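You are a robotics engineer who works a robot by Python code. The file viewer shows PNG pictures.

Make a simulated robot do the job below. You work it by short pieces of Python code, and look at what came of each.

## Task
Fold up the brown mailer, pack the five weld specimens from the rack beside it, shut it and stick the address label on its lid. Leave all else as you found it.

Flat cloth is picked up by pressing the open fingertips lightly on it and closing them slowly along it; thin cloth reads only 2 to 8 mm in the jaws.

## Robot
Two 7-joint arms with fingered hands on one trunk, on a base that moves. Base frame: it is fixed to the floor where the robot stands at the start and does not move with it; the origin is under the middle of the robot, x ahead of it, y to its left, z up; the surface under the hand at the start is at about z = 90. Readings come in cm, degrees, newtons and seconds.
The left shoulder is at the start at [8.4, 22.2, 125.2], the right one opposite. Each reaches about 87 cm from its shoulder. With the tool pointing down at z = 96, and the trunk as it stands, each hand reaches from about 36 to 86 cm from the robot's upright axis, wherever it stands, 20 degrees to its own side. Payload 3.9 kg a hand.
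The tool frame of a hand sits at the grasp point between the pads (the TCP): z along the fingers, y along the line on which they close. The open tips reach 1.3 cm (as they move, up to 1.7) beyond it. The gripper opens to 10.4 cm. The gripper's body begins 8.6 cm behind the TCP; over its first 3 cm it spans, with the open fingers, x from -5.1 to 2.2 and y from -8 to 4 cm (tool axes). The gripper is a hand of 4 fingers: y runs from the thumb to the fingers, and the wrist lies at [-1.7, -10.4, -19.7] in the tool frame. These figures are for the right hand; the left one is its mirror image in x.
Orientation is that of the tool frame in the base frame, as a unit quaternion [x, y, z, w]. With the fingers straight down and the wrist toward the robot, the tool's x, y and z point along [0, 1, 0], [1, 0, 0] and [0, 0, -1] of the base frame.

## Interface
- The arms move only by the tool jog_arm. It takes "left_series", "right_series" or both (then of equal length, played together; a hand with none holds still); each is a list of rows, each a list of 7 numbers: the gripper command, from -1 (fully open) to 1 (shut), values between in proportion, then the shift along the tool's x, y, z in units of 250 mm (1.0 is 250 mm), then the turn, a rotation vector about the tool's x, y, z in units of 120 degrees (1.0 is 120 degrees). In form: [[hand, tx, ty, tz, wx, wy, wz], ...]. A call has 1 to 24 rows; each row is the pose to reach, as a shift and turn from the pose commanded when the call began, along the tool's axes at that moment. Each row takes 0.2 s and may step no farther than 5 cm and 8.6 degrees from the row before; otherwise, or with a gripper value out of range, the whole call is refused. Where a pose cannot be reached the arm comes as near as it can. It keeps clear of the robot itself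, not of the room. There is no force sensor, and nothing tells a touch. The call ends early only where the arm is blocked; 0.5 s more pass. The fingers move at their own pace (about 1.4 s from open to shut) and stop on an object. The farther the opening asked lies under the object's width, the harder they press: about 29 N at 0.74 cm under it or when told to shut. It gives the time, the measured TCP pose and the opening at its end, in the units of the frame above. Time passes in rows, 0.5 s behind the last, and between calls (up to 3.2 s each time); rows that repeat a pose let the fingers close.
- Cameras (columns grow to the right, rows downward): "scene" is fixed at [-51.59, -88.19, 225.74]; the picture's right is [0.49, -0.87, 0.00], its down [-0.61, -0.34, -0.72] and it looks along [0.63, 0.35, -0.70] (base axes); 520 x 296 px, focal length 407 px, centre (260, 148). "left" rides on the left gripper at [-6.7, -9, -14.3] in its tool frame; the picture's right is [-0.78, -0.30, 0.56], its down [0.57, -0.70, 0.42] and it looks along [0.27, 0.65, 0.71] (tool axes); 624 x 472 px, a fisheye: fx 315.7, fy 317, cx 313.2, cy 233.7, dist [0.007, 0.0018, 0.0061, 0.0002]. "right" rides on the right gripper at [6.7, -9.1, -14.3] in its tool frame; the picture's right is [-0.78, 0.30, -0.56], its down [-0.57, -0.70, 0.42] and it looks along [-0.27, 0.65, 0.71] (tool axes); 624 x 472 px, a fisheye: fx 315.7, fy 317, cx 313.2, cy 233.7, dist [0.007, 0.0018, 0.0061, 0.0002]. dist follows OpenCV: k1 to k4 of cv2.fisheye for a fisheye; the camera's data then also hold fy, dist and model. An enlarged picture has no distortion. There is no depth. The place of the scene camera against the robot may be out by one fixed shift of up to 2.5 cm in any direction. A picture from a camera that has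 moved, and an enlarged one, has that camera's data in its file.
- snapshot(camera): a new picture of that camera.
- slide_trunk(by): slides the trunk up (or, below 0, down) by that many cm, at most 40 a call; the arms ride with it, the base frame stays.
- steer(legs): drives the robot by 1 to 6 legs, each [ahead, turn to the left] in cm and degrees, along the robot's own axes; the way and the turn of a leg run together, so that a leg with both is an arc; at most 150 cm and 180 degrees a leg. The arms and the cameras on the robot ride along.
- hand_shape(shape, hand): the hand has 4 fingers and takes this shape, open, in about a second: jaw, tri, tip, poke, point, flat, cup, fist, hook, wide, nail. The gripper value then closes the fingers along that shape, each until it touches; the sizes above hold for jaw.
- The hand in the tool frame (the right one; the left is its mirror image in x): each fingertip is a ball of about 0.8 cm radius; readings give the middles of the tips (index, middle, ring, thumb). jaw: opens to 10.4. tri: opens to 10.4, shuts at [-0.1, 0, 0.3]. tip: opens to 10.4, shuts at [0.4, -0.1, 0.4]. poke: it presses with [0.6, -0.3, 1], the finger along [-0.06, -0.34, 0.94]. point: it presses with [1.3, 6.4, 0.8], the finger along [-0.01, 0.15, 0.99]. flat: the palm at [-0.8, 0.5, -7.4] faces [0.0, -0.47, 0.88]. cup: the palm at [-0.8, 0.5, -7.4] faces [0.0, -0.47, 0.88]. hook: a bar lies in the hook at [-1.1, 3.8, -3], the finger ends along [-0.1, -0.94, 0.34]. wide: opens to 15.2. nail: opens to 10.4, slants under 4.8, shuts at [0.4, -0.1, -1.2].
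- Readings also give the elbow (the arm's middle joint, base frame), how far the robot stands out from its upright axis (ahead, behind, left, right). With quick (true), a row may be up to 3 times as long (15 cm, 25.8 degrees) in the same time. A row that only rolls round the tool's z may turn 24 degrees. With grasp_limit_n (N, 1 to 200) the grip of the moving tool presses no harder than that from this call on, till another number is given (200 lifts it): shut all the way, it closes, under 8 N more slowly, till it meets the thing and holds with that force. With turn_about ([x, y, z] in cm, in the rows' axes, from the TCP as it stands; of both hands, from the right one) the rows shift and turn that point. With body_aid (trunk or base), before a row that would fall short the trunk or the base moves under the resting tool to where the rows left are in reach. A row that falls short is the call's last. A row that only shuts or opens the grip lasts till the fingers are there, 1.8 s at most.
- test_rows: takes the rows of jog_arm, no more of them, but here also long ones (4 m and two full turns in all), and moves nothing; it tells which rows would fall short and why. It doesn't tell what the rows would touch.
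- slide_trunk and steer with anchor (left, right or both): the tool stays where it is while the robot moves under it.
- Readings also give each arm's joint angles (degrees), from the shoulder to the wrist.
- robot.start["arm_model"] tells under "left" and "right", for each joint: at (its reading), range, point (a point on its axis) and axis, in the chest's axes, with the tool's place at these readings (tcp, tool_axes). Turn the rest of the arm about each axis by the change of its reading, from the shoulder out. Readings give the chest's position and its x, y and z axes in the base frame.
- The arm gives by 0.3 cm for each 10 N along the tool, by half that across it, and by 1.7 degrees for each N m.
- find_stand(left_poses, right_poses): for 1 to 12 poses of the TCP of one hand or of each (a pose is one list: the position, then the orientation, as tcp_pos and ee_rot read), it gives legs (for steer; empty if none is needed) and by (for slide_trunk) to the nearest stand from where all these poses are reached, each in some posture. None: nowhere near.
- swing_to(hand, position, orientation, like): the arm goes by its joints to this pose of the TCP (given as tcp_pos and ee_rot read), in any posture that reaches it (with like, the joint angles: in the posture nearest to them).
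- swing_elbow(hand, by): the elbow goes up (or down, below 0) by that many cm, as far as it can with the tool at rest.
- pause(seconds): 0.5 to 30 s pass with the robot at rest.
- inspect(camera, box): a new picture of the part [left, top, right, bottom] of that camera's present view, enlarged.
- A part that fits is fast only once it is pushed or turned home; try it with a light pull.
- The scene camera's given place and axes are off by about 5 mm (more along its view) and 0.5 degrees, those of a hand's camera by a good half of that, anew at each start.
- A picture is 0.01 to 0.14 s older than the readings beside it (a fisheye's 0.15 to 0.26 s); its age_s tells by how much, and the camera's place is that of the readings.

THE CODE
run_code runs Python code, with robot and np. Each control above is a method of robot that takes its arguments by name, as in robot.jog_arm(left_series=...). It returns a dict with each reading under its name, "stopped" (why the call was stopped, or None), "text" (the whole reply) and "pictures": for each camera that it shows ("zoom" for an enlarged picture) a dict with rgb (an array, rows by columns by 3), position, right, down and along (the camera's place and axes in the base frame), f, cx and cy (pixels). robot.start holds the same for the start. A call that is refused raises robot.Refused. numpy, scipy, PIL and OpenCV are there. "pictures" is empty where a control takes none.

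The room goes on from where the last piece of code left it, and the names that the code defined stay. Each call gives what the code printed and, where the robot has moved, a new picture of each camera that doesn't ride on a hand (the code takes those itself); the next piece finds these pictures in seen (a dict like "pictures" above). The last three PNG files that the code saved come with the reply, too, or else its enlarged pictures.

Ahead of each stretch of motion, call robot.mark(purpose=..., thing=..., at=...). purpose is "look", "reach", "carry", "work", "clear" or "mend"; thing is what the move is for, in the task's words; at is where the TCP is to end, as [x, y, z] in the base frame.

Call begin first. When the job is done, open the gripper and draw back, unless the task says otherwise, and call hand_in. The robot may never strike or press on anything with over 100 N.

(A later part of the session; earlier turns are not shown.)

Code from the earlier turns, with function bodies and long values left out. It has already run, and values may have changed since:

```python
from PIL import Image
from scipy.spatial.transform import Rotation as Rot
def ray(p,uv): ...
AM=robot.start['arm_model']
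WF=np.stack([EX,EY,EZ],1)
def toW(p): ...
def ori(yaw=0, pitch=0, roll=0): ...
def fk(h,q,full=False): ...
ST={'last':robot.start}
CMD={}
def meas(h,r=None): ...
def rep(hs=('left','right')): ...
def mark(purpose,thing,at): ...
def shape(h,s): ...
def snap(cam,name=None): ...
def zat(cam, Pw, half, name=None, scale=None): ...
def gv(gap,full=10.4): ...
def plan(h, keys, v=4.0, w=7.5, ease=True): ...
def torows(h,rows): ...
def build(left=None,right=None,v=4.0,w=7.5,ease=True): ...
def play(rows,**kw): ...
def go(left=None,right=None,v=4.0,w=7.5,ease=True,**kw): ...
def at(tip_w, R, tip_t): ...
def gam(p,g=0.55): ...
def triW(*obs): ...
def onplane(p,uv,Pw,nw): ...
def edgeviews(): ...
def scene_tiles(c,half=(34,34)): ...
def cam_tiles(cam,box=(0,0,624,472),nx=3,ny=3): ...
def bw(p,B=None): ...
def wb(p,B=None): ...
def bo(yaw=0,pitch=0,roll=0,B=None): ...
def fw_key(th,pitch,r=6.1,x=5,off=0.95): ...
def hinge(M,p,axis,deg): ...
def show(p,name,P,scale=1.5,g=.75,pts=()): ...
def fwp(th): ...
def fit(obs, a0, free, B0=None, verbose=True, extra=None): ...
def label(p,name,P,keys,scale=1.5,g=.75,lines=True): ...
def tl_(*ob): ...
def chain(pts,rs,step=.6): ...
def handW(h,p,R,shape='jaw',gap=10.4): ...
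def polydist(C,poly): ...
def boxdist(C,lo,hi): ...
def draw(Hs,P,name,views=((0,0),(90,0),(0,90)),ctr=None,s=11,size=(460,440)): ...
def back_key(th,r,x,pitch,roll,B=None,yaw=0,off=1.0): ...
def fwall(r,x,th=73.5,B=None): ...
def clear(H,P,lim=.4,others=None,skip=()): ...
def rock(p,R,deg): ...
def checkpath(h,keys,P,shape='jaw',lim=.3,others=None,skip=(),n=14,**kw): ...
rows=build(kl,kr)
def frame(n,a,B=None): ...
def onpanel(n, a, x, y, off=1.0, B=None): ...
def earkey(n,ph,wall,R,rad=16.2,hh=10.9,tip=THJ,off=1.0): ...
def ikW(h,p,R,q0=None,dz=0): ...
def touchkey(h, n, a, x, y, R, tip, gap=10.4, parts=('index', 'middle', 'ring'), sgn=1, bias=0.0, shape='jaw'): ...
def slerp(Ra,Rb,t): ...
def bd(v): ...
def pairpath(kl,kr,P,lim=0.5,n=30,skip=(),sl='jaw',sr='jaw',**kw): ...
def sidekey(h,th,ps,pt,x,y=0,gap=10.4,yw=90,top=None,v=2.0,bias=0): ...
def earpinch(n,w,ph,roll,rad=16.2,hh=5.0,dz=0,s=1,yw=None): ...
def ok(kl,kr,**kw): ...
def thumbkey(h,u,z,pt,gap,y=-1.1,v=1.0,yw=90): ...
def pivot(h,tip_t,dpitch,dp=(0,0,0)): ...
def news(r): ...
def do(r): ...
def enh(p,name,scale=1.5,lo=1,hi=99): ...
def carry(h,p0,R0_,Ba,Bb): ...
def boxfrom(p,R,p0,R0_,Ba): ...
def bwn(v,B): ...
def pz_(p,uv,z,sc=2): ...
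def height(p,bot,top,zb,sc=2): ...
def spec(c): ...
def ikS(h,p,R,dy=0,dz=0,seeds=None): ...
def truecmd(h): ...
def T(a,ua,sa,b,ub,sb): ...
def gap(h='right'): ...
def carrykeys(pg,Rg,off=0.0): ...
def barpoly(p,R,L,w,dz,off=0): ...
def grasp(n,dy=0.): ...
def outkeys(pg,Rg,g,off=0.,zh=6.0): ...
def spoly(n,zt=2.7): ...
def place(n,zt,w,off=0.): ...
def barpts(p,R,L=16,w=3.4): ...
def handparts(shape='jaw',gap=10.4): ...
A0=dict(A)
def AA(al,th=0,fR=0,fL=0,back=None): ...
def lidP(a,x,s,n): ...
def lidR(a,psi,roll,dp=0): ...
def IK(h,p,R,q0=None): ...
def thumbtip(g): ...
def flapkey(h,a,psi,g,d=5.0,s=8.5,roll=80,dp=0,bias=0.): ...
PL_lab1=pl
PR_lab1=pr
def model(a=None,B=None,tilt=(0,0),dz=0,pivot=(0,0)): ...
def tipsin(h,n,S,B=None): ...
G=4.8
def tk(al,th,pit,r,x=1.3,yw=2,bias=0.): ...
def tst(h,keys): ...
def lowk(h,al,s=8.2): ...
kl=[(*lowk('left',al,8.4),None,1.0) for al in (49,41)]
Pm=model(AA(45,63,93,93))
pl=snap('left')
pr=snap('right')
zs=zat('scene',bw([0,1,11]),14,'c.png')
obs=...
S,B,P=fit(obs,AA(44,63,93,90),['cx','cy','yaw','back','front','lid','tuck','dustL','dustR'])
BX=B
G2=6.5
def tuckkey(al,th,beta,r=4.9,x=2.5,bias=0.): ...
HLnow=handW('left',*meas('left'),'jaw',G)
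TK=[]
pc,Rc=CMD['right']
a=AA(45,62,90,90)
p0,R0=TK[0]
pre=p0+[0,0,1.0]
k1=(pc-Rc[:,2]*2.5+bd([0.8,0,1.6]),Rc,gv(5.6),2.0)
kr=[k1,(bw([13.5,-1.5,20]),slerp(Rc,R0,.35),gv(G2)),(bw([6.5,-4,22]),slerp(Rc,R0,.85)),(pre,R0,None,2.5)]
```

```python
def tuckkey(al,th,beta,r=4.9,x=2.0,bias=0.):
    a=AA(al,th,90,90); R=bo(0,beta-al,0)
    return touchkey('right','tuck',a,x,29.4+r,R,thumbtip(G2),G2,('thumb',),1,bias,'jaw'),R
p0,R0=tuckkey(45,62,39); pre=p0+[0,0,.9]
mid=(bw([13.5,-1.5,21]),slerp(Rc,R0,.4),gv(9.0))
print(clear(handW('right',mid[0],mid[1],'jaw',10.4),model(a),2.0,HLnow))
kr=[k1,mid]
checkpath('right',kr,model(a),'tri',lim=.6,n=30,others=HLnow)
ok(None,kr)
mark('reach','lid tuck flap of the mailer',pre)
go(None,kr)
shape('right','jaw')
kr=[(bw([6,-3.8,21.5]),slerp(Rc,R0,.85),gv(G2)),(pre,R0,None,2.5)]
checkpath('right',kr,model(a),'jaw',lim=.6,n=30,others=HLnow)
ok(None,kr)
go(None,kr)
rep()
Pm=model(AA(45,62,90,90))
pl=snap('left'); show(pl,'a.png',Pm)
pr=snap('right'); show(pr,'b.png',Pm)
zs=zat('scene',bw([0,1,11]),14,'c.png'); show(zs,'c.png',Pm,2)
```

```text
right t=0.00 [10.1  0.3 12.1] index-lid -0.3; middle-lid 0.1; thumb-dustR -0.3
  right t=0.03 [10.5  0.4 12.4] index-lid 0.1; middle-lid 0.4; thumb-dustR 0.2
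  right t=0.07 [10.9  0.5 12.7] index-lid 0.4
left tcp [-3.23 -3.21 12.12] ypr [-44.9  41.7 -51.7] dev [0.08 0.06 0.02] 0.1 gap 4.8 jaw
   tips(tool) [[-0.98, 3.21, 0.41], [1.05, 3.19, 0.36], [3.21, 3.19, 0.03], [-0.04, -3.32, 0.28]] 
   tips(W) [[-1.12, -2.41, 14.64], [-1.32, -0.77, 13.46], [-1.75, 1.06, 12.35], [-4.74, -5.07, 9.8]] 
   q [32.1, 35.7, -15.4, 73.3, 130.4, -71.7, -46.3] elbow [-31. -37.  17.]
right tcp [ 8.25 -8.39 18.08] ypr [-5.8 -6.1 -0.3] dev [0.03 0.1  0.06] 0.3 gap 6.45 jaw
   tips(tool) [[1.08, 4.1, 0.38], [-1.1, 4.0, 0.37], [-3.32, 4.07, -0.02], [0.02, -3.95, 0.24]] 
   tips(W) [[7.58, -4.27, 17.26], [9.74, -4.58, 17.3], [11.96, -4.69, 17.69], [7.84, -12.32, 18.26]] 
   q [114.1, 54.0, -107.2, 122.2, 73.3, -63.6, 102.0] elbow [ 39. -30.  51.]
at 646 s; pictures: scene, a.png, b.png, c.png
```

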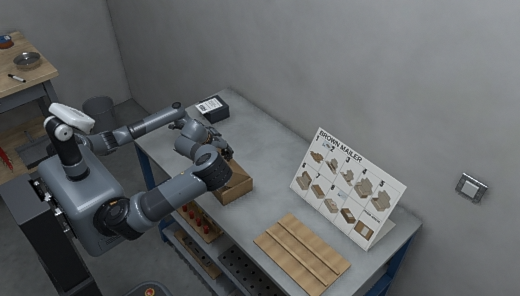

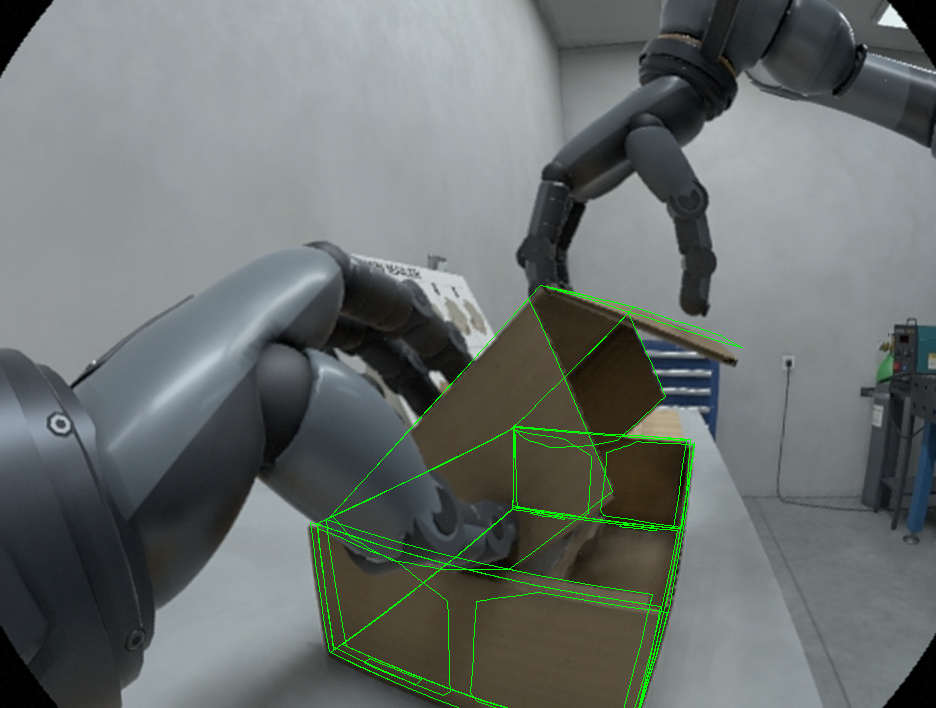

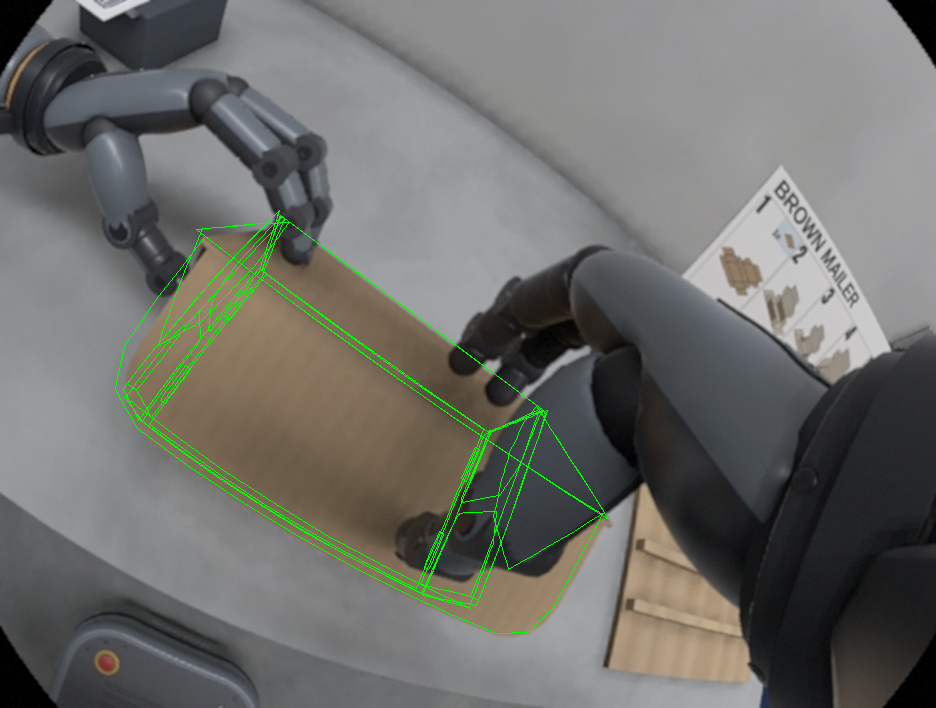

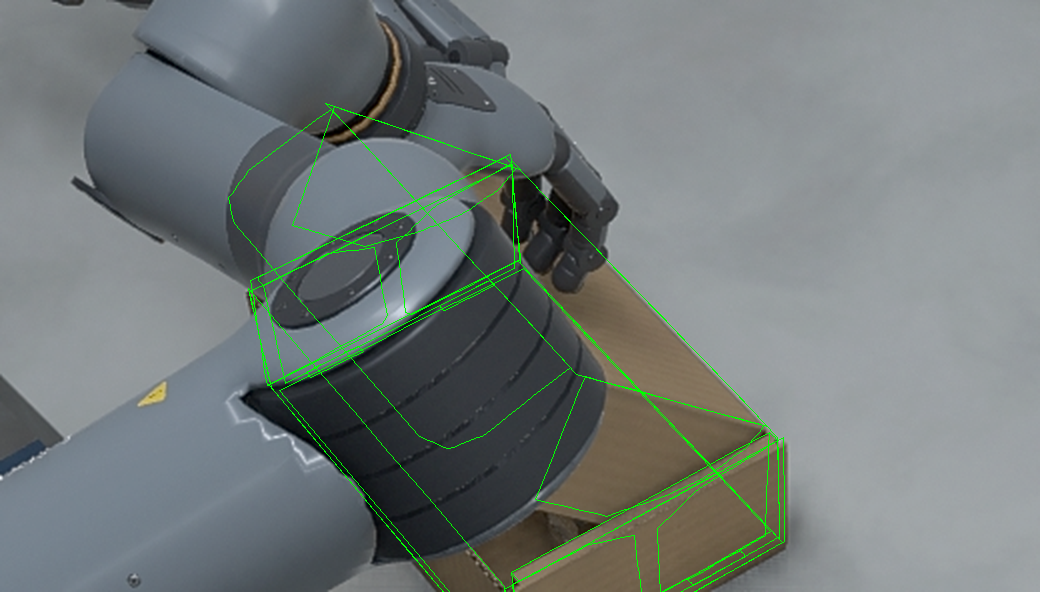

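```python
TK=[tuckkey(al,th,be) for al,th,be in ((44,66,40),(44,80,43.5),(43.5,96,46.5),(42.5,112,46.5))]
kr=[(p,R,None,1.0) for p,R in TK]
ok(None,kr)
mark('work','fold the lid tuck flap in',kr[-1][0])
go(None,kr,w=5)
rep(['right'])
Pm=model(AA(42.5,112,90,90))
pl=snap('left'); show(pl,'a.png',Pm)
pr=snap('right'); show(pr,'b.png',Pm)
```

```text
right tcp [ 8.3  -6.57 13.88] ypr [-5.5  4.2 -0.3] dev [-0.12 -0.01  0.19] 0.4 gap 6.6 jaw
   tips(tool) [[0.99, 4.04, 0.35], [-1.1, 4.0, 0.37], [-3.32, 4.07, -0.02], [0.03, -4.27, 0.26]] 
   tips(W) [[7.7, -2.44, 13.82], [9.78, -2.68, 13.81], [11.99, -2.85, 14.21], [7.87, -10.79, 13.31]] 
   q [109.5, 50.5, -113.6, 122.8, 52.1, -63.4, 115.0] elbow [ 38. -29.  49.]
at 648 s; pictures: scene, a.png, b.png
```

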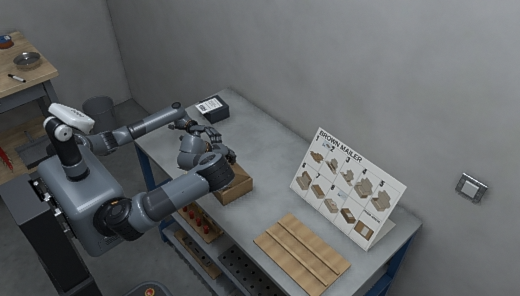

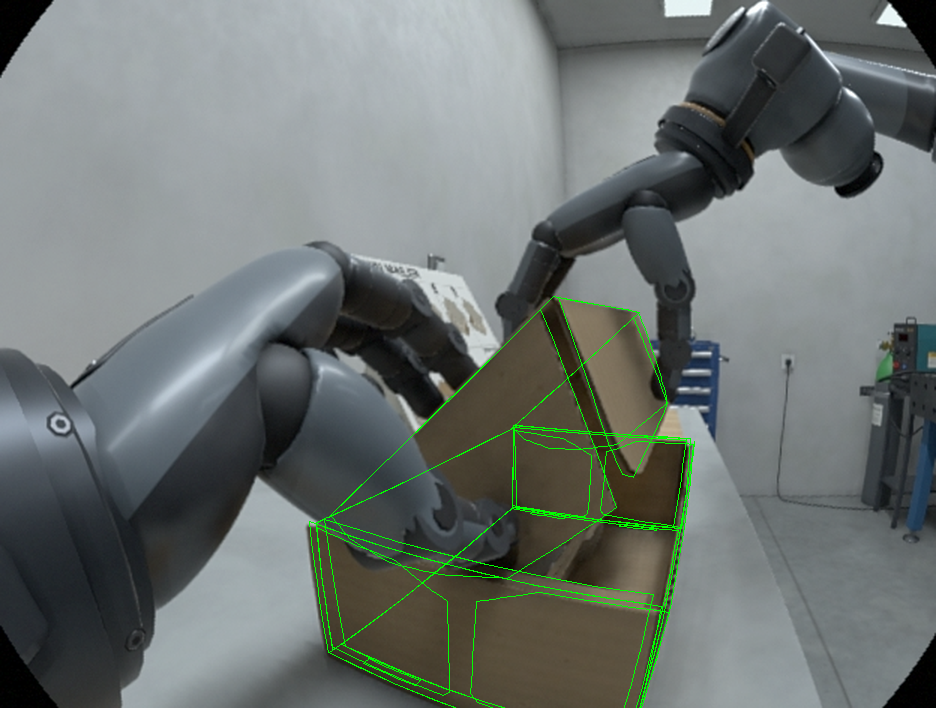

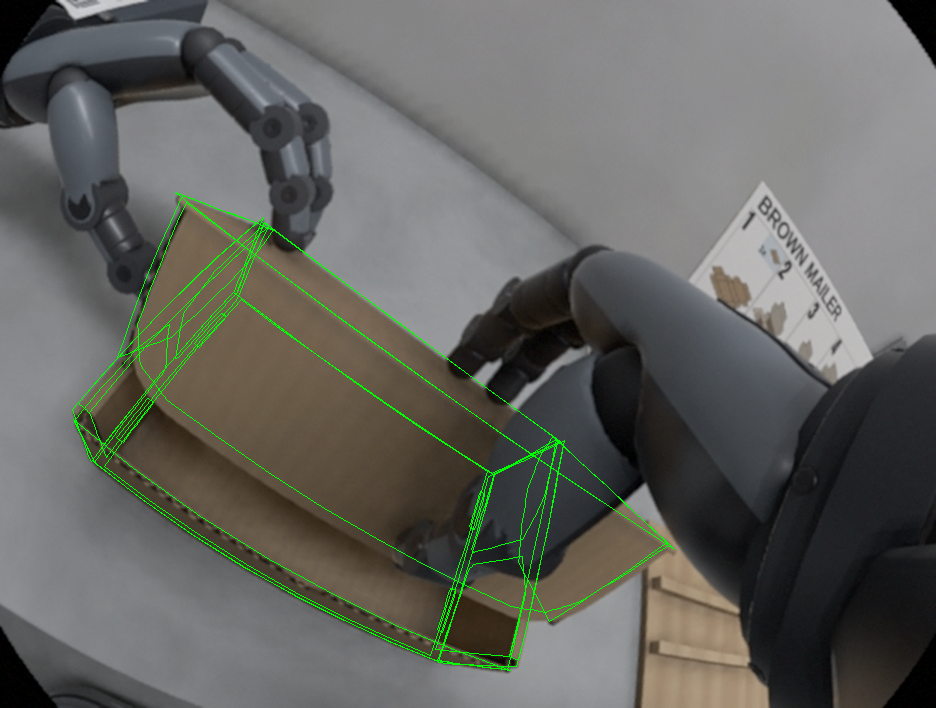

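```python
pcl,Rcl=CMD['left']
kl=[(pcl-Rcl[:,2]*2.5+bd([-0.8,0,1.4]),Rcl,None,2.0),(pcl+bd([-6.5,1,3.5]),Rcl)]
TK=[tuckkey(al,112.5,46.5) for al in (36,30,24.5)]
kr=[(p,R,None,0.8) for p,R in TK]
ok(kl,kr)
mark('work','tuck the lid flap in behind the front wall',kr[-1][0])
go(kl,kr,w=4)
rep(['right'])
Pm=model(AA(25,109,90,90))
pl=snap('left'); show(pl,'a.png',Pm)
pr=snap('right'); show(pr,'b.png',{},g=.6)
z3=zat('left',bw([-8,-7,8]),6,'c.png'); show(z3,'c.png',{},1.5,.6)
```

```text
right tcp [ 8.07 -7.84 10.67] ypr [-5.6 22.6 -0.2] dev [-0.21  0.09  0.11] 0.6 gap 6.48 jaw
   tips(tool) [[0.99, 4.04, 0.35], [-1.1, 4.0, 0.37], [-3.31, 3.65, -0.05], [-0.04, -4.16, 0.27]] 
   tips(W) [[7.46, -3.9, 11.89], [9.54, -4.13, 11.87], [11.69, -4.83, 12.12], [7.75, -11.56, 8.83]] 
   q [104.5, 43.9, -122.2, 126.8, 24.0, -78.2, 135.7] elbow [ 37. -27.  46.]
at 650 s; pictures: scene, a.png, b.png, c.png
```

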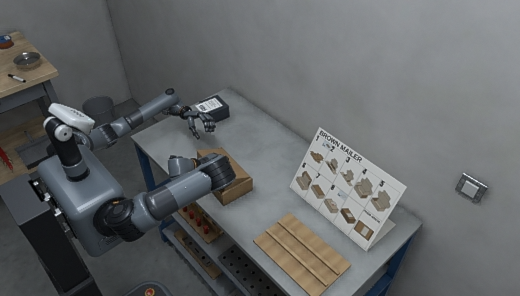

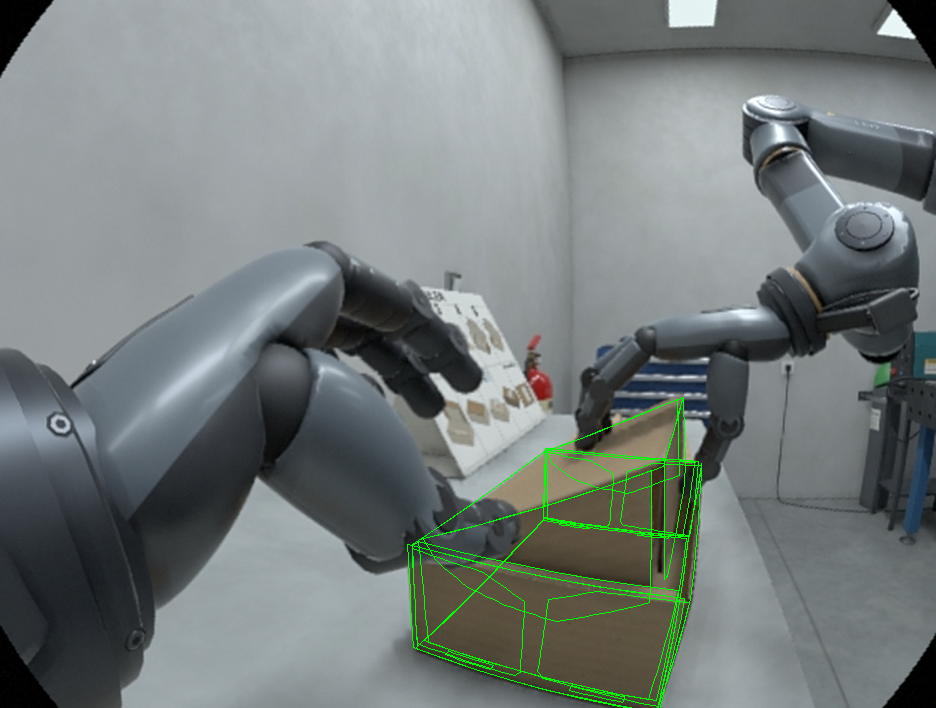

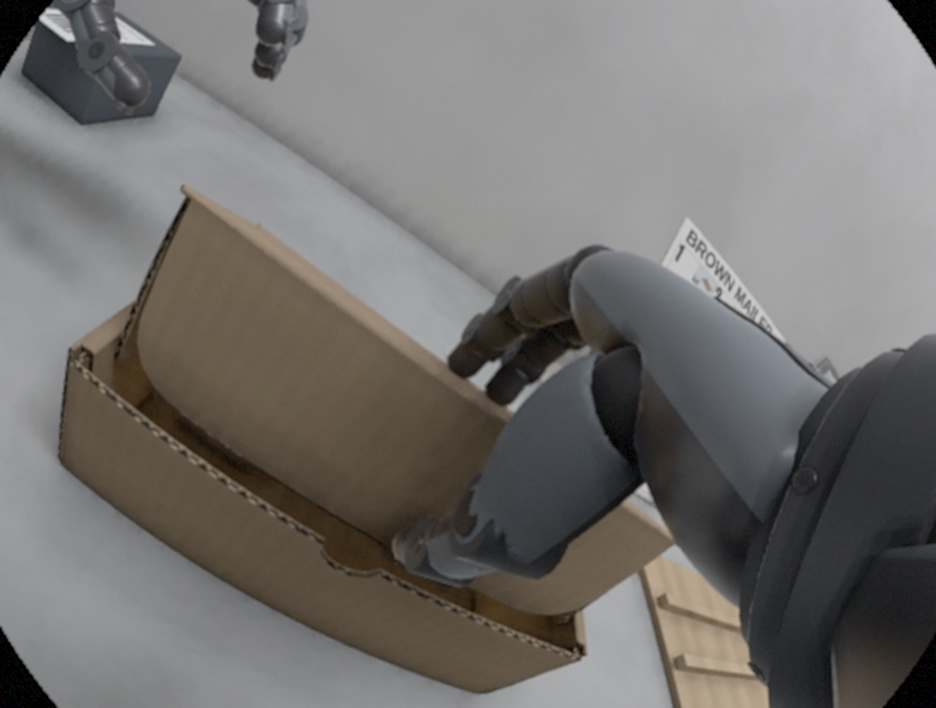

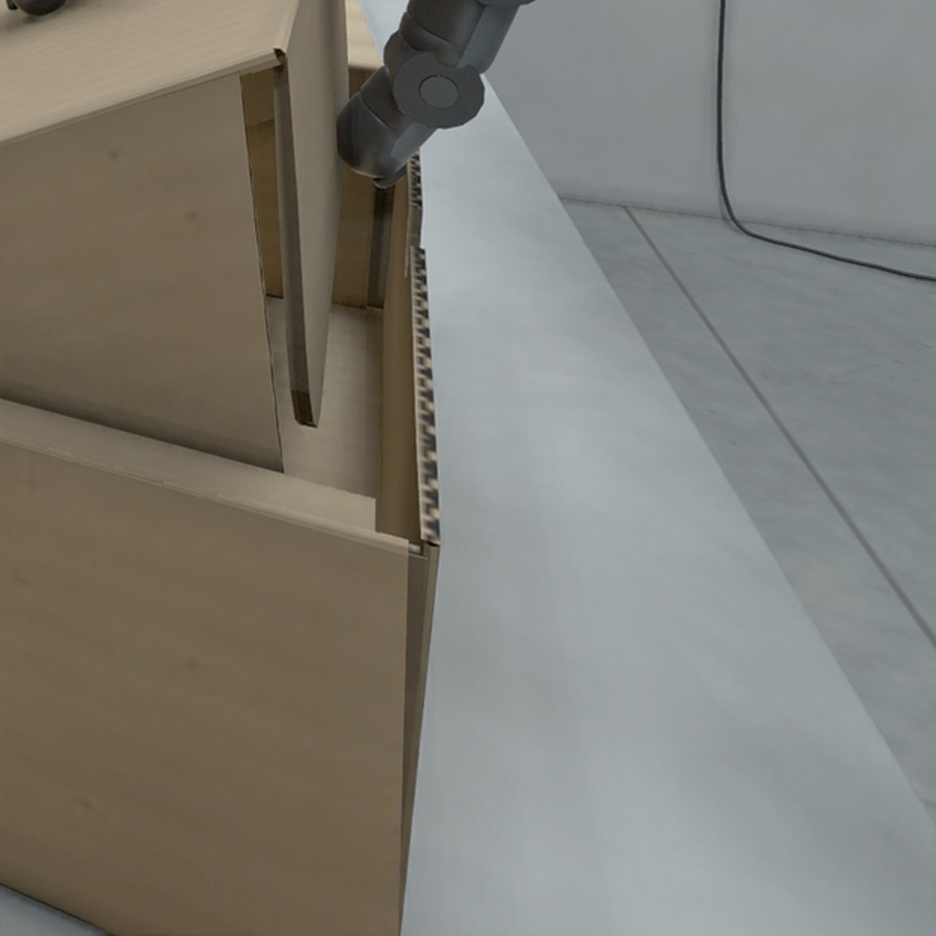

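```python
tipF=np.array([0,4.03,.36])
print(tipsin('right','lid',AA(25),BX))
def presskey(al,pit,s=8.3,x=2.0,push=0.):
    a=AA(al,95,90,90); R=bo(0,pit,0); return at(lidP(a,x,s,-.97+push),R,tipF),R
PK=[presskey(22.5,14,push=.15),presskey(19,5,push=.2),presskey(12,0,push=.25),presskey(5,0,push=.3),presskey(0,0,push=.3)]
for (p,R),al,th in zip(PK,(22.5,19,12,5,0),(100,97,95,93,91)): print(np.round(wb(p),2),clear(handW('right',p,R,'jaw',G2),model(AA(al,th,90,90)),1.0))
kr=[(p,R,None,0.8) for p,R in PK]
ok(None,kr)
mark('work','press the lid shut',kr[-1][0])
go(None,kr,w=5)
rep(['right'])
Pm=model(AA(0,90,90,90))
pl=snap('left'); show(pl,'a.png',Pm)
pr=snap('right'); show(pr,'b.png',{},g=.6)
z3=zat('left',bw([-8,-5,8]),7,'c.png'); show(z3,'c.png',{},1.5,.6)
```

```text
[[ 0.79  7.74 -1.05]
 [ 2.88  7.76 -1.01]
 [ 5.09  8.3  -1.04]
 [ 1.84 13.34  4.94]]
[ 2.   -3.97 10.98] index-lid -0.1; middle-lid -0.1; ring-lid 0.2; thumb-tuck 0.2
[ 2.   -4.26 11.11] index-lid -0.1; middle-lid -0.2; ring-lid 0.2; thumb-tuck 0.7
[ 2.   -4.61 10.46] index-lid -0.2; middle-lid -0.2; ring-lid 0.2; thumb-tuck 1.0
[ 2.   -4.86  9.42] index-lid -0.2; middle-lid -0.3; ring-lid 0.1
[ 2.   -4.95  8.7 ] index-lid -0.2; middle-lid -0.3; ring-lid 0.1; thumb-front 0.6
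right tcp [ 8.14 -9.58  8.87] ypr [-5.5  0.3 -0.2] dev [0.04 0.16 0.17] 0.4 gap 6.38 jaw
   tips(tool) [[0.99, 4.04, 0.35], [-1.1, 4.0, 0.37], [-3.34, 3.99, 0.04], [-0.06, -4.1, 0.31]] 
   tips(W) [[7.54, -5.46, 8.54], [9.62, -5.7, 8.52], [11.85, -5.93, 8.86], [7.8, -13.67, 8.54]] 
   q [105.2, 48.3, -115.4, 124.5, 48.7, -63.2, 119.5] elbow [ 38. -28.  47.]
at 652 s; pictures: scene, a.png, b.png, c.png
```

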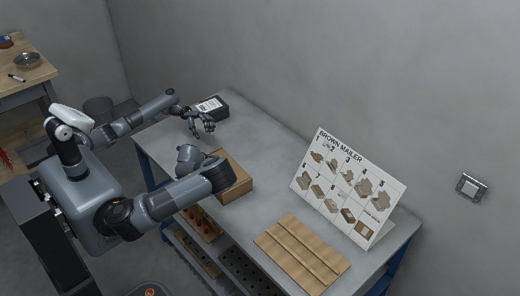

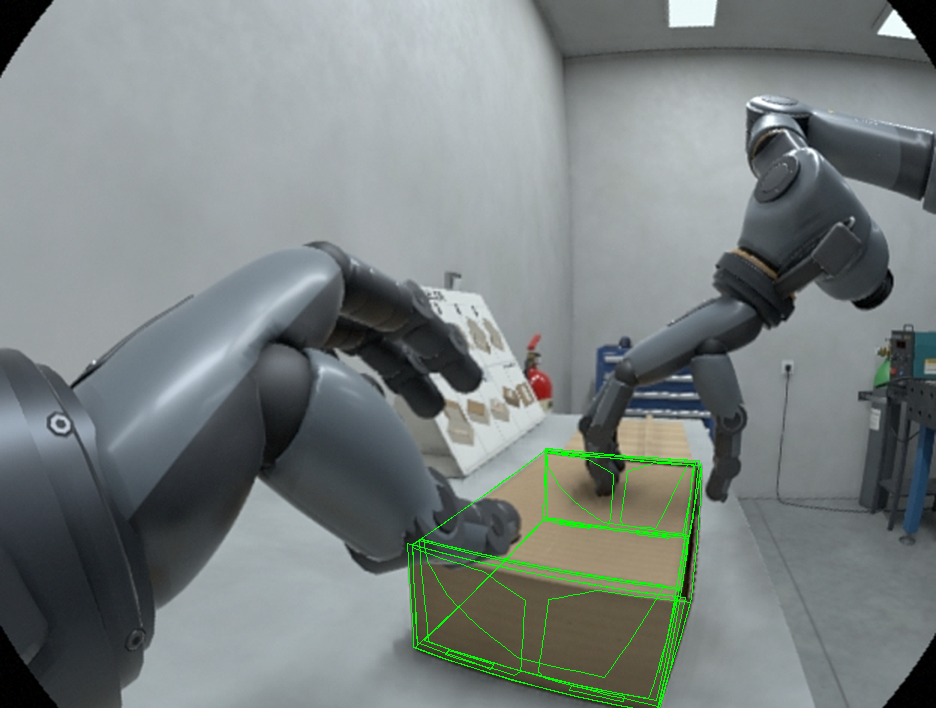

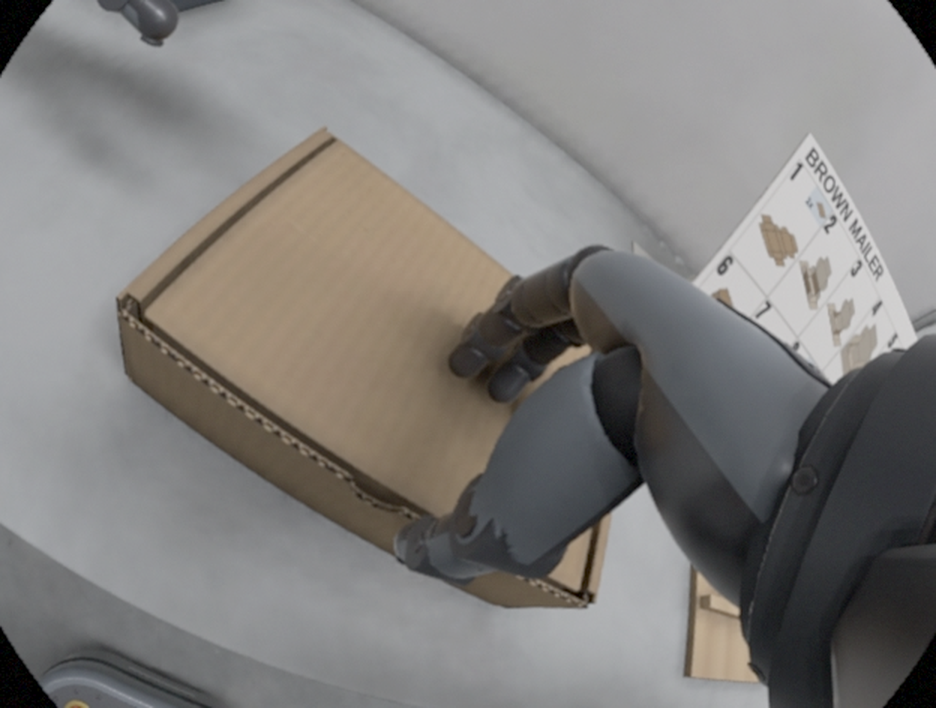

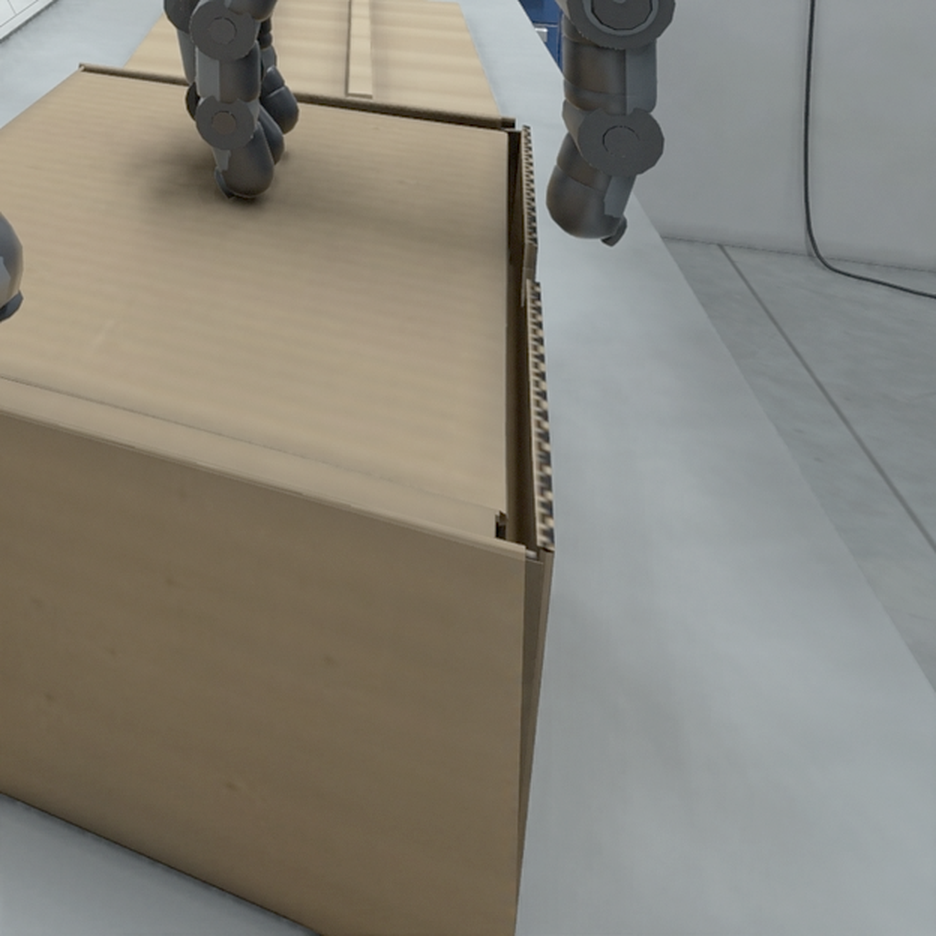

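```python
zs=zat('scene',[-33,17,5.5],9,'a.png'); show(zs,'a.png',{},2,.9)
im=Image.fromarray(PL_lab1['rgb'][20:220,0:170]).resize((170*5,200*5),Image.BICUBIC); im.save('b.png')
im=Image.fromarray(PR_lab1['rgb'][80:200,0:100]).resize((100*7,120*7),Image.BICUBIC); im.save('c.png')
rep(['left'])
```

```text
left tcp [-9.72 -1.58 15.62] ypr [-44.9  41.9 -51.6] dev [-0.05  0.05  0.02] 0.1 gap 4.77 jaw
   tips(tool) [[-1.01, 3.1, 0.39], [1.05, 3.19, 0.36], [3.21, 3.19, 0.03], [0.01, -3.3, 0.28]] 
   tips(W) [[-7.69, -0.87, 18.1], [-7.82, 0.86, 16.97], [-8.25, 2.69, 15.86], [-11.22, -3.39, 13.28]] 
   q [35.9, 39.6, -10.6, 66.7, 132.2, -79.9, -44.5] elbow [-32. -36.  19.]
at 652 s; pictures: a.png, b.png, c.png
```

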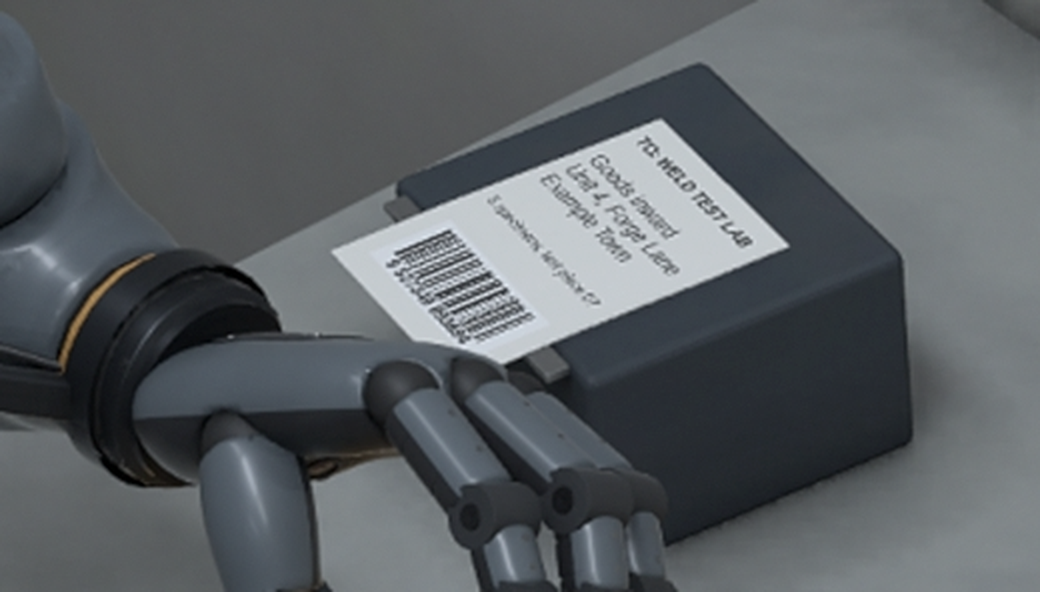

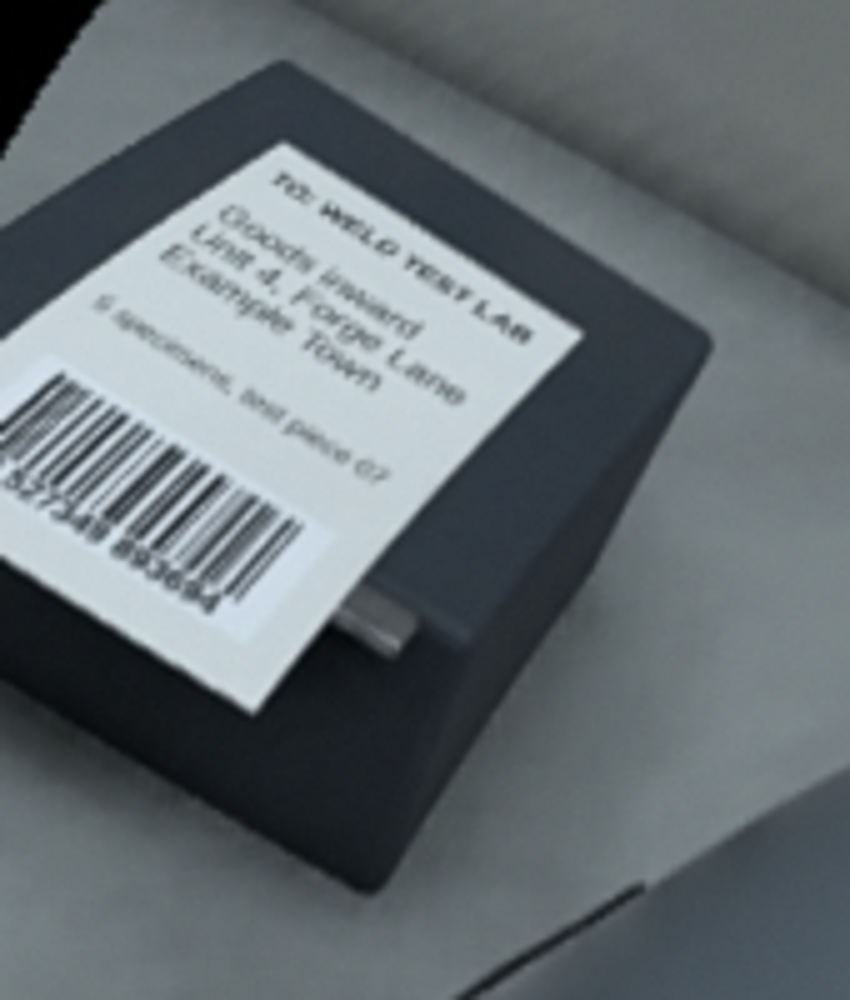

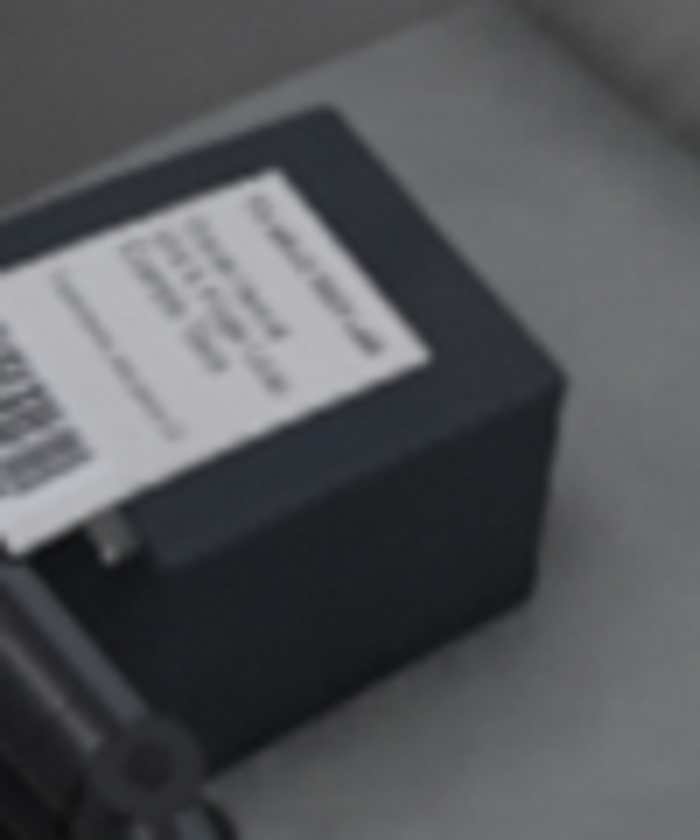

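```python
def tri(obs):
    Am=np.zeros((3,3)); b=np.zeros(3); rs=[]
    for pic,uv,sc,off in obs:
        o,d=ray(pic,np.array(uv)/sc-.5+np.array(off)); M=np.eye(3)-np.outer(d,d); Am+=M; b+=M@o; rs.append((o,M))
    X=np.linalg.solve(Am,b); return np.round(toW(X),2),np.round([np.linalg.norm(M@(X-o)) for o,M in rs],2)
L_=lambda uv:(PL_lab1,uv,5,(0,20)); R_=lambda uv:(PR_lab1,uv,7,(0,80)); S_=lambda uv:(zs,uv,2,(0,0))
print('far left',tri([L_((287,140)),R_((277,168)),S_((661,118))]))
print('far right',tri([L_((586,333)),R_((432,355)),S_((791,245))]))
print('near right',tri([L_((255,717)),R_((14,557))]))
print('plate',tri([L_((393,652)),R_((112,560)),S_((548,380))]))
print('disp top front right',tri([L_((468,642)),R_((172,568)),S_((590,385))]))
print('disp bottom front right',tri([L_((372,895))]+[R_((190,790))]))
for z_ in (6.5,6.7,6.9): print(z_,np.round(pz_(zs,(331,251),z_,2),2),np.round(pz_(zs,(661,118),z_,2),2),np.round(pz_(zs,(791,245),z_,2),2),np.round(pz_(PL_lab1,(255/5,717/5+20),z_,1),2),np.round(pz_(PL_lab1,(586/5,333/5+20),z_,1),2),np.round(pz_(PL_lab1,(287/5,140/5+20),z_,1),2))
# card picture: label place on the lid
src=np.float32([(353,624),(663,613),(736,791),(521,856)]); dst=np.float32([(-12,7.7),(12,7.7),(12,-7.7),(-12,-7.7)])
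import cv2
Hm=cv2.getPerspectiveTransform(src,dst); print(np.round(cv2.perspectiveTransform(np.float32([[(528,648),(615,643),(683,786),(616,804)]]),Hm),2))
```

```text
far left (array([-35.37,  23.87,   7.77]), array([0.06, 0.18, 0.12]))
far right (array([-27.9 ,  23.01,   7.63]), array([0.06, 0.14, 0.08]))
near right (array([-29.59,  12.47,   6.85]), array([0.34, 0.34]))
plate (array([-27.96,  13.99,   7.27]), array([0.05, 0.13, 0.09]))
disp top front right (array([-26.93,  14.8 ,   7.28]), array([0.04, 0.15, 0.12]))
disp bottom front right (array([-27.06,  15.15,  -0.05]), array([0.23, 0.23]))
6.5 [-38.01  13.21   6.5 ] [-36.62  24.7    6.5 ] [-28.98  23.77   6.5 ] [-29.51  12.33   6.5 ] [-28.    24.51   6.5 ] [-35.97  25.64   6.5 ]
6.7 [-37.79  13.07   6.7 ] [-36.4   24.55   6.7 ] [-28.77  23.62   6.7 ] [-29.47  12.17   6.7 ] [-27.97  24.23   6.7 ] [-35.87  25.35   6.7 ]
6.9 [-37.57  12.94   6.9 ] [-36.18  24.4    6.9 ] [-28.57  23.47   6.9 ] [-29.43  12.01   6.9 ] [-27.95  23.95   6.9 ] [-35.77  25.05   6.9 ]
[[[-1.8   5.88]
  [ 5.82  5.81]
  [ 5.88 -5.9 ]
  [-1.79 -5.87]]]
at 652 s; pictures: none, as the robot has not moved
```

```python
z_=7.6
C=[pz_(zs,(331,251),z_,2),pz_(PL_lab1,(255/5,717/5+20),z_,1),pz_(PL_lab1,(586/5,333/5+20),z_,1),pz_(PL_lab1,(287/5,140/5+20),z_,1)]
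print(np.round(C,2),[round(float(np.linalg.norm(C[i]-C[(i+1)%4])),2) for i in range(4)])
d=(C[2]+C[3]-C[0]-C[1]); lyaw=np.degrees(np.arctan2(-d[0],d[1])); print(lyaw)
def palmup(yaw,down=0,roll=0):
    # tool z ahead (down by `down` deg), fingers beneath, thumb on top
    E=lambda ax,d:Rot.from_euler(ax,d,degrees=True).as_matrix()
    return E('z',yaw)@E('x',-down)@E('y',roll)@np.array([[1,0,0],[0,0,1],[0,-1,0]],float)
Rl=palmup(lyaw); print(np.round(Rl,2),np.linalg.det(Rl))
near=(C[0]+C[1])/2; pgL=near+Rl@[0,0,.85]-Rl@[.4,0,0]
print(pgL)
for q0 in ([36,40,-10,67,132,-80,-44],[30,30,0,80,130,-30,90],[20,20,0,80,60,30,150],[30,20,0,80,160,-30,60],[30,20,0,80,-130,-30,-60],[30,20,0,80,0,30,-130]):
    print(IK('left',pgL,Rl,q0)[1],'|',IK('left',bw([2,-4,11.5]),palmup(BX['yaw'],20),q0)[1])
print(np.degrees(Rot.from_matrix(Rl@CMD['left'][1].T).magnitude()))
```

```text
[[-36.8   12.47   7.6 ]
 [-29.3   11.45   7.6 ]
 [-27.87  22.96   7.6 ]
 [-35.41  24.02   7.6 ]] [7.57, 11.6, 7.61, 11.63]
-6.9660775902977665
[[ 0.99  0.    0.12]
 [-0.12  0.    0.99]
 [ 0.   -1.    0.  ]] 0.9999999999999998
[-33.34287778  12.8529536    7.6       ]
[99, 60, -138, 81, 162, 11, 151] e0.0 m1 | [84, 42, -94, 124, 45, -76, -75] e0.0 m20
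[39, -5, 42, 79, 7, -64, 141] e0.0 m18 | [-5, -23, -34, 119, -24, -87, 172] e7.7 m0
[39, -5, 42, 79, 7, -64, 141] e0.0 m18 | [-5, -23, -34, 119, -24, -87, 172] e7.7 m0
[39, -5, 42, 79, 7, -64, 141] e0.0 m18 | [10, -15, -23, 117, 160, 99, 11] e0.0 m4
[50, 71, -70, 67, -83, 14, -6] e0.0 m64 | [84, 42, -94, 124, 45, -76, -75] e0.0 m20
[56, 73, -88, 82, 16, -10, -97] e0.0 m59 | [84, 42, -94, 124, 45, -76, -75] e0.0 m20
174.38688358611185
at 652 s; pictures: none, as the robot has not moved
```

```python
E_=lambda ax,d:Rot.from_euler(ax,d,degrees=True).as_matrix()
def labposes(rel,incl=20):
    Rp=palmup(lyaw+rel); Rq=E_('z',BX['yaw'])@E_('x',-incl)@palmup(rel); return Rp,Rq
pp=bw([2,-3.8,11.4])
for rel in (15,0,-15,-30):
    Rp,Rq=labposes(rel)
    for nm,q0 in (('sup',[39,-5,42,79,7,-64,141]),('sup2',[30,10,10,80,150,60,40]),('pro',[56,73,-88,82,16,-10,-97])):
        q,s1=IK('left',pgL,Rp,q0); out=[]
        for t in np.linspace(0,1,7)[1:]:
            q,s2=IK('left',pgL*(1-t)+pp*t+[0,0,5*np.sin(np.pi*t)],slerp(Rp,Rq,t),q)
        print(rel,nm,s1,'|',s2)
Rd=ori(lyaw,65,0); print('down',IK('left',pgL,Rd)[1],ikS('left',pgL,Rd),IK('left',pp,bo(0,68,0))[1])
print(AM['left']['point'],AM['left']['axis'],AM['left']['at'],AM['left']['tcp'])
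```

```text
15 sup [43, -13, 47, 79, -14, -53, 155] e0.0 m9 | [-7, -23, -35, 118, -31, -84, 172] e11.9 m0
15 sup2 [90, -13, 137, 85, 164, 42, -98] e0.1 m0 | [96, -23, 147, 2, 18, 94, 60] e13.9 m0
15 pro [50, 68, -76, 85, 17, -32, -95] e0.0 m58 | [99, 31, -103, 116, 60, -79, -60] e0.0 m27
0 sup [39, -5, 42, 79, 7, -64, 141] e0.0 m18 | [-5, -23, -33, 118, -24, -86, 172] e7.7 m0
0 sup2 [86, -7, 132, 82, 160, 59, -104] e0.0 m4 | [97, -21, 147, 2, 24, 91, 47] e16.9 m0
0 pro [56, 73, -88, 82, 16, -10, -97] e0.0 m59 | [84, 42, -94, 123, 45, -76, -76] e0.0 m20
-15 sup [40, 5, 42, 73, 22, -74, 127] e0.0 m27 | [0, -23, -30, 118, -15, -91, 172] e3.6 m0
-15 sup2 [82, 2, 130, 74, 153, 72, -111] e0.0 m11 | [122, -23, 147, 89, 97, 89, -68] e16.8 m0
-15 pro [36, 63, -48, 59, -56, 27, -56] e0.0 m56 | [90, 50, -91, 111, -119, 54, 75] e0.0 m32
-30 sup [37, 24, 24, 62, 52, -75, 122] e0.0 m40 | [6, -22, -25, 118, -3, -98, 172] e0.0 m0
-30 sup2 [37, 24, 24, 62, 52, -75, 122] e0.0 m40 | [6, -22, -25, 118, -3, -98, 172] e0.0 m0
-30 pro [41, 58, -48, 43, -44, 46, -81] e0.0 m40 | [77, 58, -82, 111, -111, 44, 48] e0.0 m32
down [23, 12, 32, 73, 98, -33, -93] e0.0 m34 none [1, 18, -47, 121, 101, 46, -101] e0.0 m22
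[[6.98, 15.36, 0.01], [8.33, 22.16, 0.49], [13.52, 27.36, -4.12], [27.99, 38.52, -13.32], [33.81, 32.63, -5.62], [43.49, 22.81, 14.0], [46.8, 22.81, 9.6]] [[0.0001, -0.9553, -0.2955], [0.7529, -0.1944, 0.6288], [-0.5987, -0.5991, 0.5316], [0.1413, -0.7323, -0.6662], [-0.2733, 0.6179, -0.7372], [-0.5451, -0.731, -0.4106], [-0.6016, -0.0001, 0.7988]] [41.15, 41.72, -9.79, 126.76, 42.96, -115.12, 43.04] [53.93, 21.13, -5.66]
at 652 s; pictures: none, as the robot has not moved
```

```python
def fkW(h,q):
    r=ST['last']; c=np.array(r['chest position']); Ax=np.array(r['chest axes']).T
    P,Rt,pts=fk(h,np.array(q,float),True); return toW(c+Ax@P),WF.T@Ax@Rt,[toW(c+Ax@x) for x in pts]
q0=np.array(ST['last']['left_joint angles'])
preP=pgL+Rl@[0,0,-5.0]+[0,0,.3]
q1,s=IK('left',preP,Rl,[56,73,-88,82,16,-10,-97]); print(s)
Pm=model(AA(0,90,90,90)); HR=handW('right',*meas('right'),'jaw',G2)
path=[]
for t in np.linspace(0,1,11):
    p,R,pts=fkW('left',q0+(q1-q0)*t); path.append((p,R))
    print('%.1f'%t,np.round(p,1),'z',np.round(R[:,2],2),'y',np.round(R[:,1],2),'wrist',np.round(pts[5]),'elbow',np.round(pts[3]),clear(handW('left',p,R,'jaw',4),Pm,2.0,HR))
print(sum(np.degrees(Rot.from_matrix(b[1]@a_[1].T).magnitude()) for a_,b in zip(path[:-1],path[1:])))
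```

```text
[47, 82, -80, 92, 7, -12, -91] e0.0 m51
0.0 [-9.7 -1.7 15.7] z [ 0.85 -0.26 -0.46] y [0.53 0.53 0.67] wrist [-32.  -1.  17.] elbow [-32. -36.  19.] 
0.1 [-11.9   0.5   9.7] z [ 0.66 -0.14 -0.74] y [0.69 0.51 0.52] wrist [-33.  -1.  18.] elbow [-33. -36.  21.] 
0.2 [-16.3   2.6   4.9] z [ 0.39  0.   -0.92] y [0.81 0.47 0.34] wrist [-33.  -1.  19.] elbow [-35. -36.  22.] 
0.3 [-22.    4.8   2.1] z [ 0.07  0.16 -0.98] y [0.9  0.42 0.13] wrist [-34.  -1.  20.] elbow [-36. -36.  23.] index-table 1.2; middle-table 1.4; ring-table 2.0; thumb-table 0.6
0.4 [-27.9   6.9   1.4] z [-0.22  0.33 -0.92] y [ 0.93  0.36 -0.09] wrist [-34.  -2.  21.] elbow [-37. -37.  25.] index-table -0.4; middle-table 0.4; middle-disp 1.5; ring-table 1.5; ring-disp -0.2; thumb-table 0.6
0.5 [-33.    8.9   2.5] z [-0.43  0.5  -0.75] y [ 0.9   0.28 -0.33] wrist [-34.  -3.  22.] elbow [-38. -37.  26.] index-table 0.0; index-disp 1.4; middle-table 1.1; middle-disp -0.3; ring-disp -1.8
0.6 [-36.4  10.5   4.8] z [-0.53  0.67 -0.52] y [ 0.81  0.21 -0.55] wrist [-34.  -4.  22.] elbow [-39. -38.  28.] index-table 1.7; index-disp -0.2; middle-disp -1.6; ring-disp -1.9; thumb-disp 0.5
0.7 [-38.   11.5   7.2] z [-0.5   0.81 -0.29] y [ 0.65  0.14 -0.75] wrist [-34.  -5.  22.] elbow [-40. -39.  29.] index-disp -1.1; middle-disp -1.8; ring-disp -1.9; thumb-disp 0.7
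0.8 [-37.7  11.5   8.9] z [-0.36  0.93 -0.1 ] y [ 0.45  0.08 -0.89] wrist [-34.  -7.  21.] elbow [-41. -40.  31.] index-disp -1.3; middle-disp -1.8; ring-disp -1.3
0.9 [-36.1  10.4   9.2] z [-0.14  0.99 -0.  ] y [ 0.23  0.03 -0.97] wrist [-34.  -9.  20.] elbow [-42. -41.  32.] index-disp -0.3; middle-disp -0.6; ring-disp -0.4
1.0 [-34.    7.9   7.9] z [0.12 0.99 0.  ] y [-0.  0. -1.] wrist [-35. -12.  18.] elbow [-43. -42.  33.] 
206.89793947626765
at 652 s; pictures: none, as the robot has not moved
```

```python
GL=3.0
kl=[(np.array([-16.5,-1,13.5]),path[2][1]),(np.array([-24,0.8,11.0]),path[4][1],gv(GL)),(np.array([-30.5,3,9.5]),path[6][1]),(np.array([-34,5.5,8.4]),path[8][1]),(preP,Rl)]
checkpath('left',kl,Pm,'jaw',lim=2.0,n=40,others=HR)
f,l=plan('left',kl); q=q0.copy()
for t in np.linspace(0,1,13):
    p,R,g=f(t); q,s=IK('left',p,R,q); print(s)
ok(kl+[(pgL,Rl)],None)
Rp,Rq=labposes(0)
full=kl+[(pgL,Rl),(pgL+[0,-3,5],Rl),(np.array([-15,0,16.]),slerp(Rl,Rq,.5)),(pp+[0,0,3],Rq),(pp,Rq)]
rows=build(full,None)['left']; idx=np.unique(np.round(np.linspace(0,len(rows)-1,24)).astype(int))
print(len(rows),robot.test_rows(left_series=torows('left',[rows[i] for i in idx]))['text'])
```

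```text
[34, 30, 3, 68, 118, -86, -39] e0.0 m28
[33, 39, -4, 78, 113, -81, -40] e0.0 m34
[32, 49, -10, 87, 107, -74, -40] e0.0 m40
[32, 58, -18, 93, 100, -68, -42] e0.0 m46
[34, 66, -27, 99, 92, -62, -45] e0.0 m44
[39, 74, -39, 105, 82, -53, -45] e0.0 m39
[40, 78, -47, 108, 69, -49, -49] e0.0 m36
[36, 77, -47, 109, 52, -48, -53] e0.0 m35
[32, 76, -48, 108, 40, -44, -62] e0.0 m36
[32, 78, -54, 105, 29, -37, -68] e0.0 m38
[34, 79, -61, 102, 18, -30, -74] e0.0 m42
[40, 81, -70, 98, 14, -21, -84] e0.0 m46
[47, 82, -80, 92, 7, -12, -91] e0.0 m51
left hand would fall short: row 23 (row 23: the arm is stretched; short by 2.6 cm and 267.0 degrees; another posture of the arm reaches the last pose; with body_aid the robot looks for a place from which the rows are in reach)
left fingertips at the last pose, as now bent (base frame): [[74.7, 17.2, 94.6], [73.8, 15.3, 94.5], [72.5, 13.6, 94.5], [74.2, 16.4, 100.9]]
Traceback (most recent call last):
  File "code209", line 7, in <module>
    ok(kl+[(pgL,Rl)],None)
    ~~^^^^^^^^^^^^^^^^^^^^
  File "code121", line 7, in ok
    if 'short' in t: print(t); raise RuntimeError('would fall short')
                               ^^^^^^^^^^^^^^^^^^^^^^^^^^^^^^^^^^^^^^
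RuntimeError: would fall short
at 652 s; pictures: scene
```

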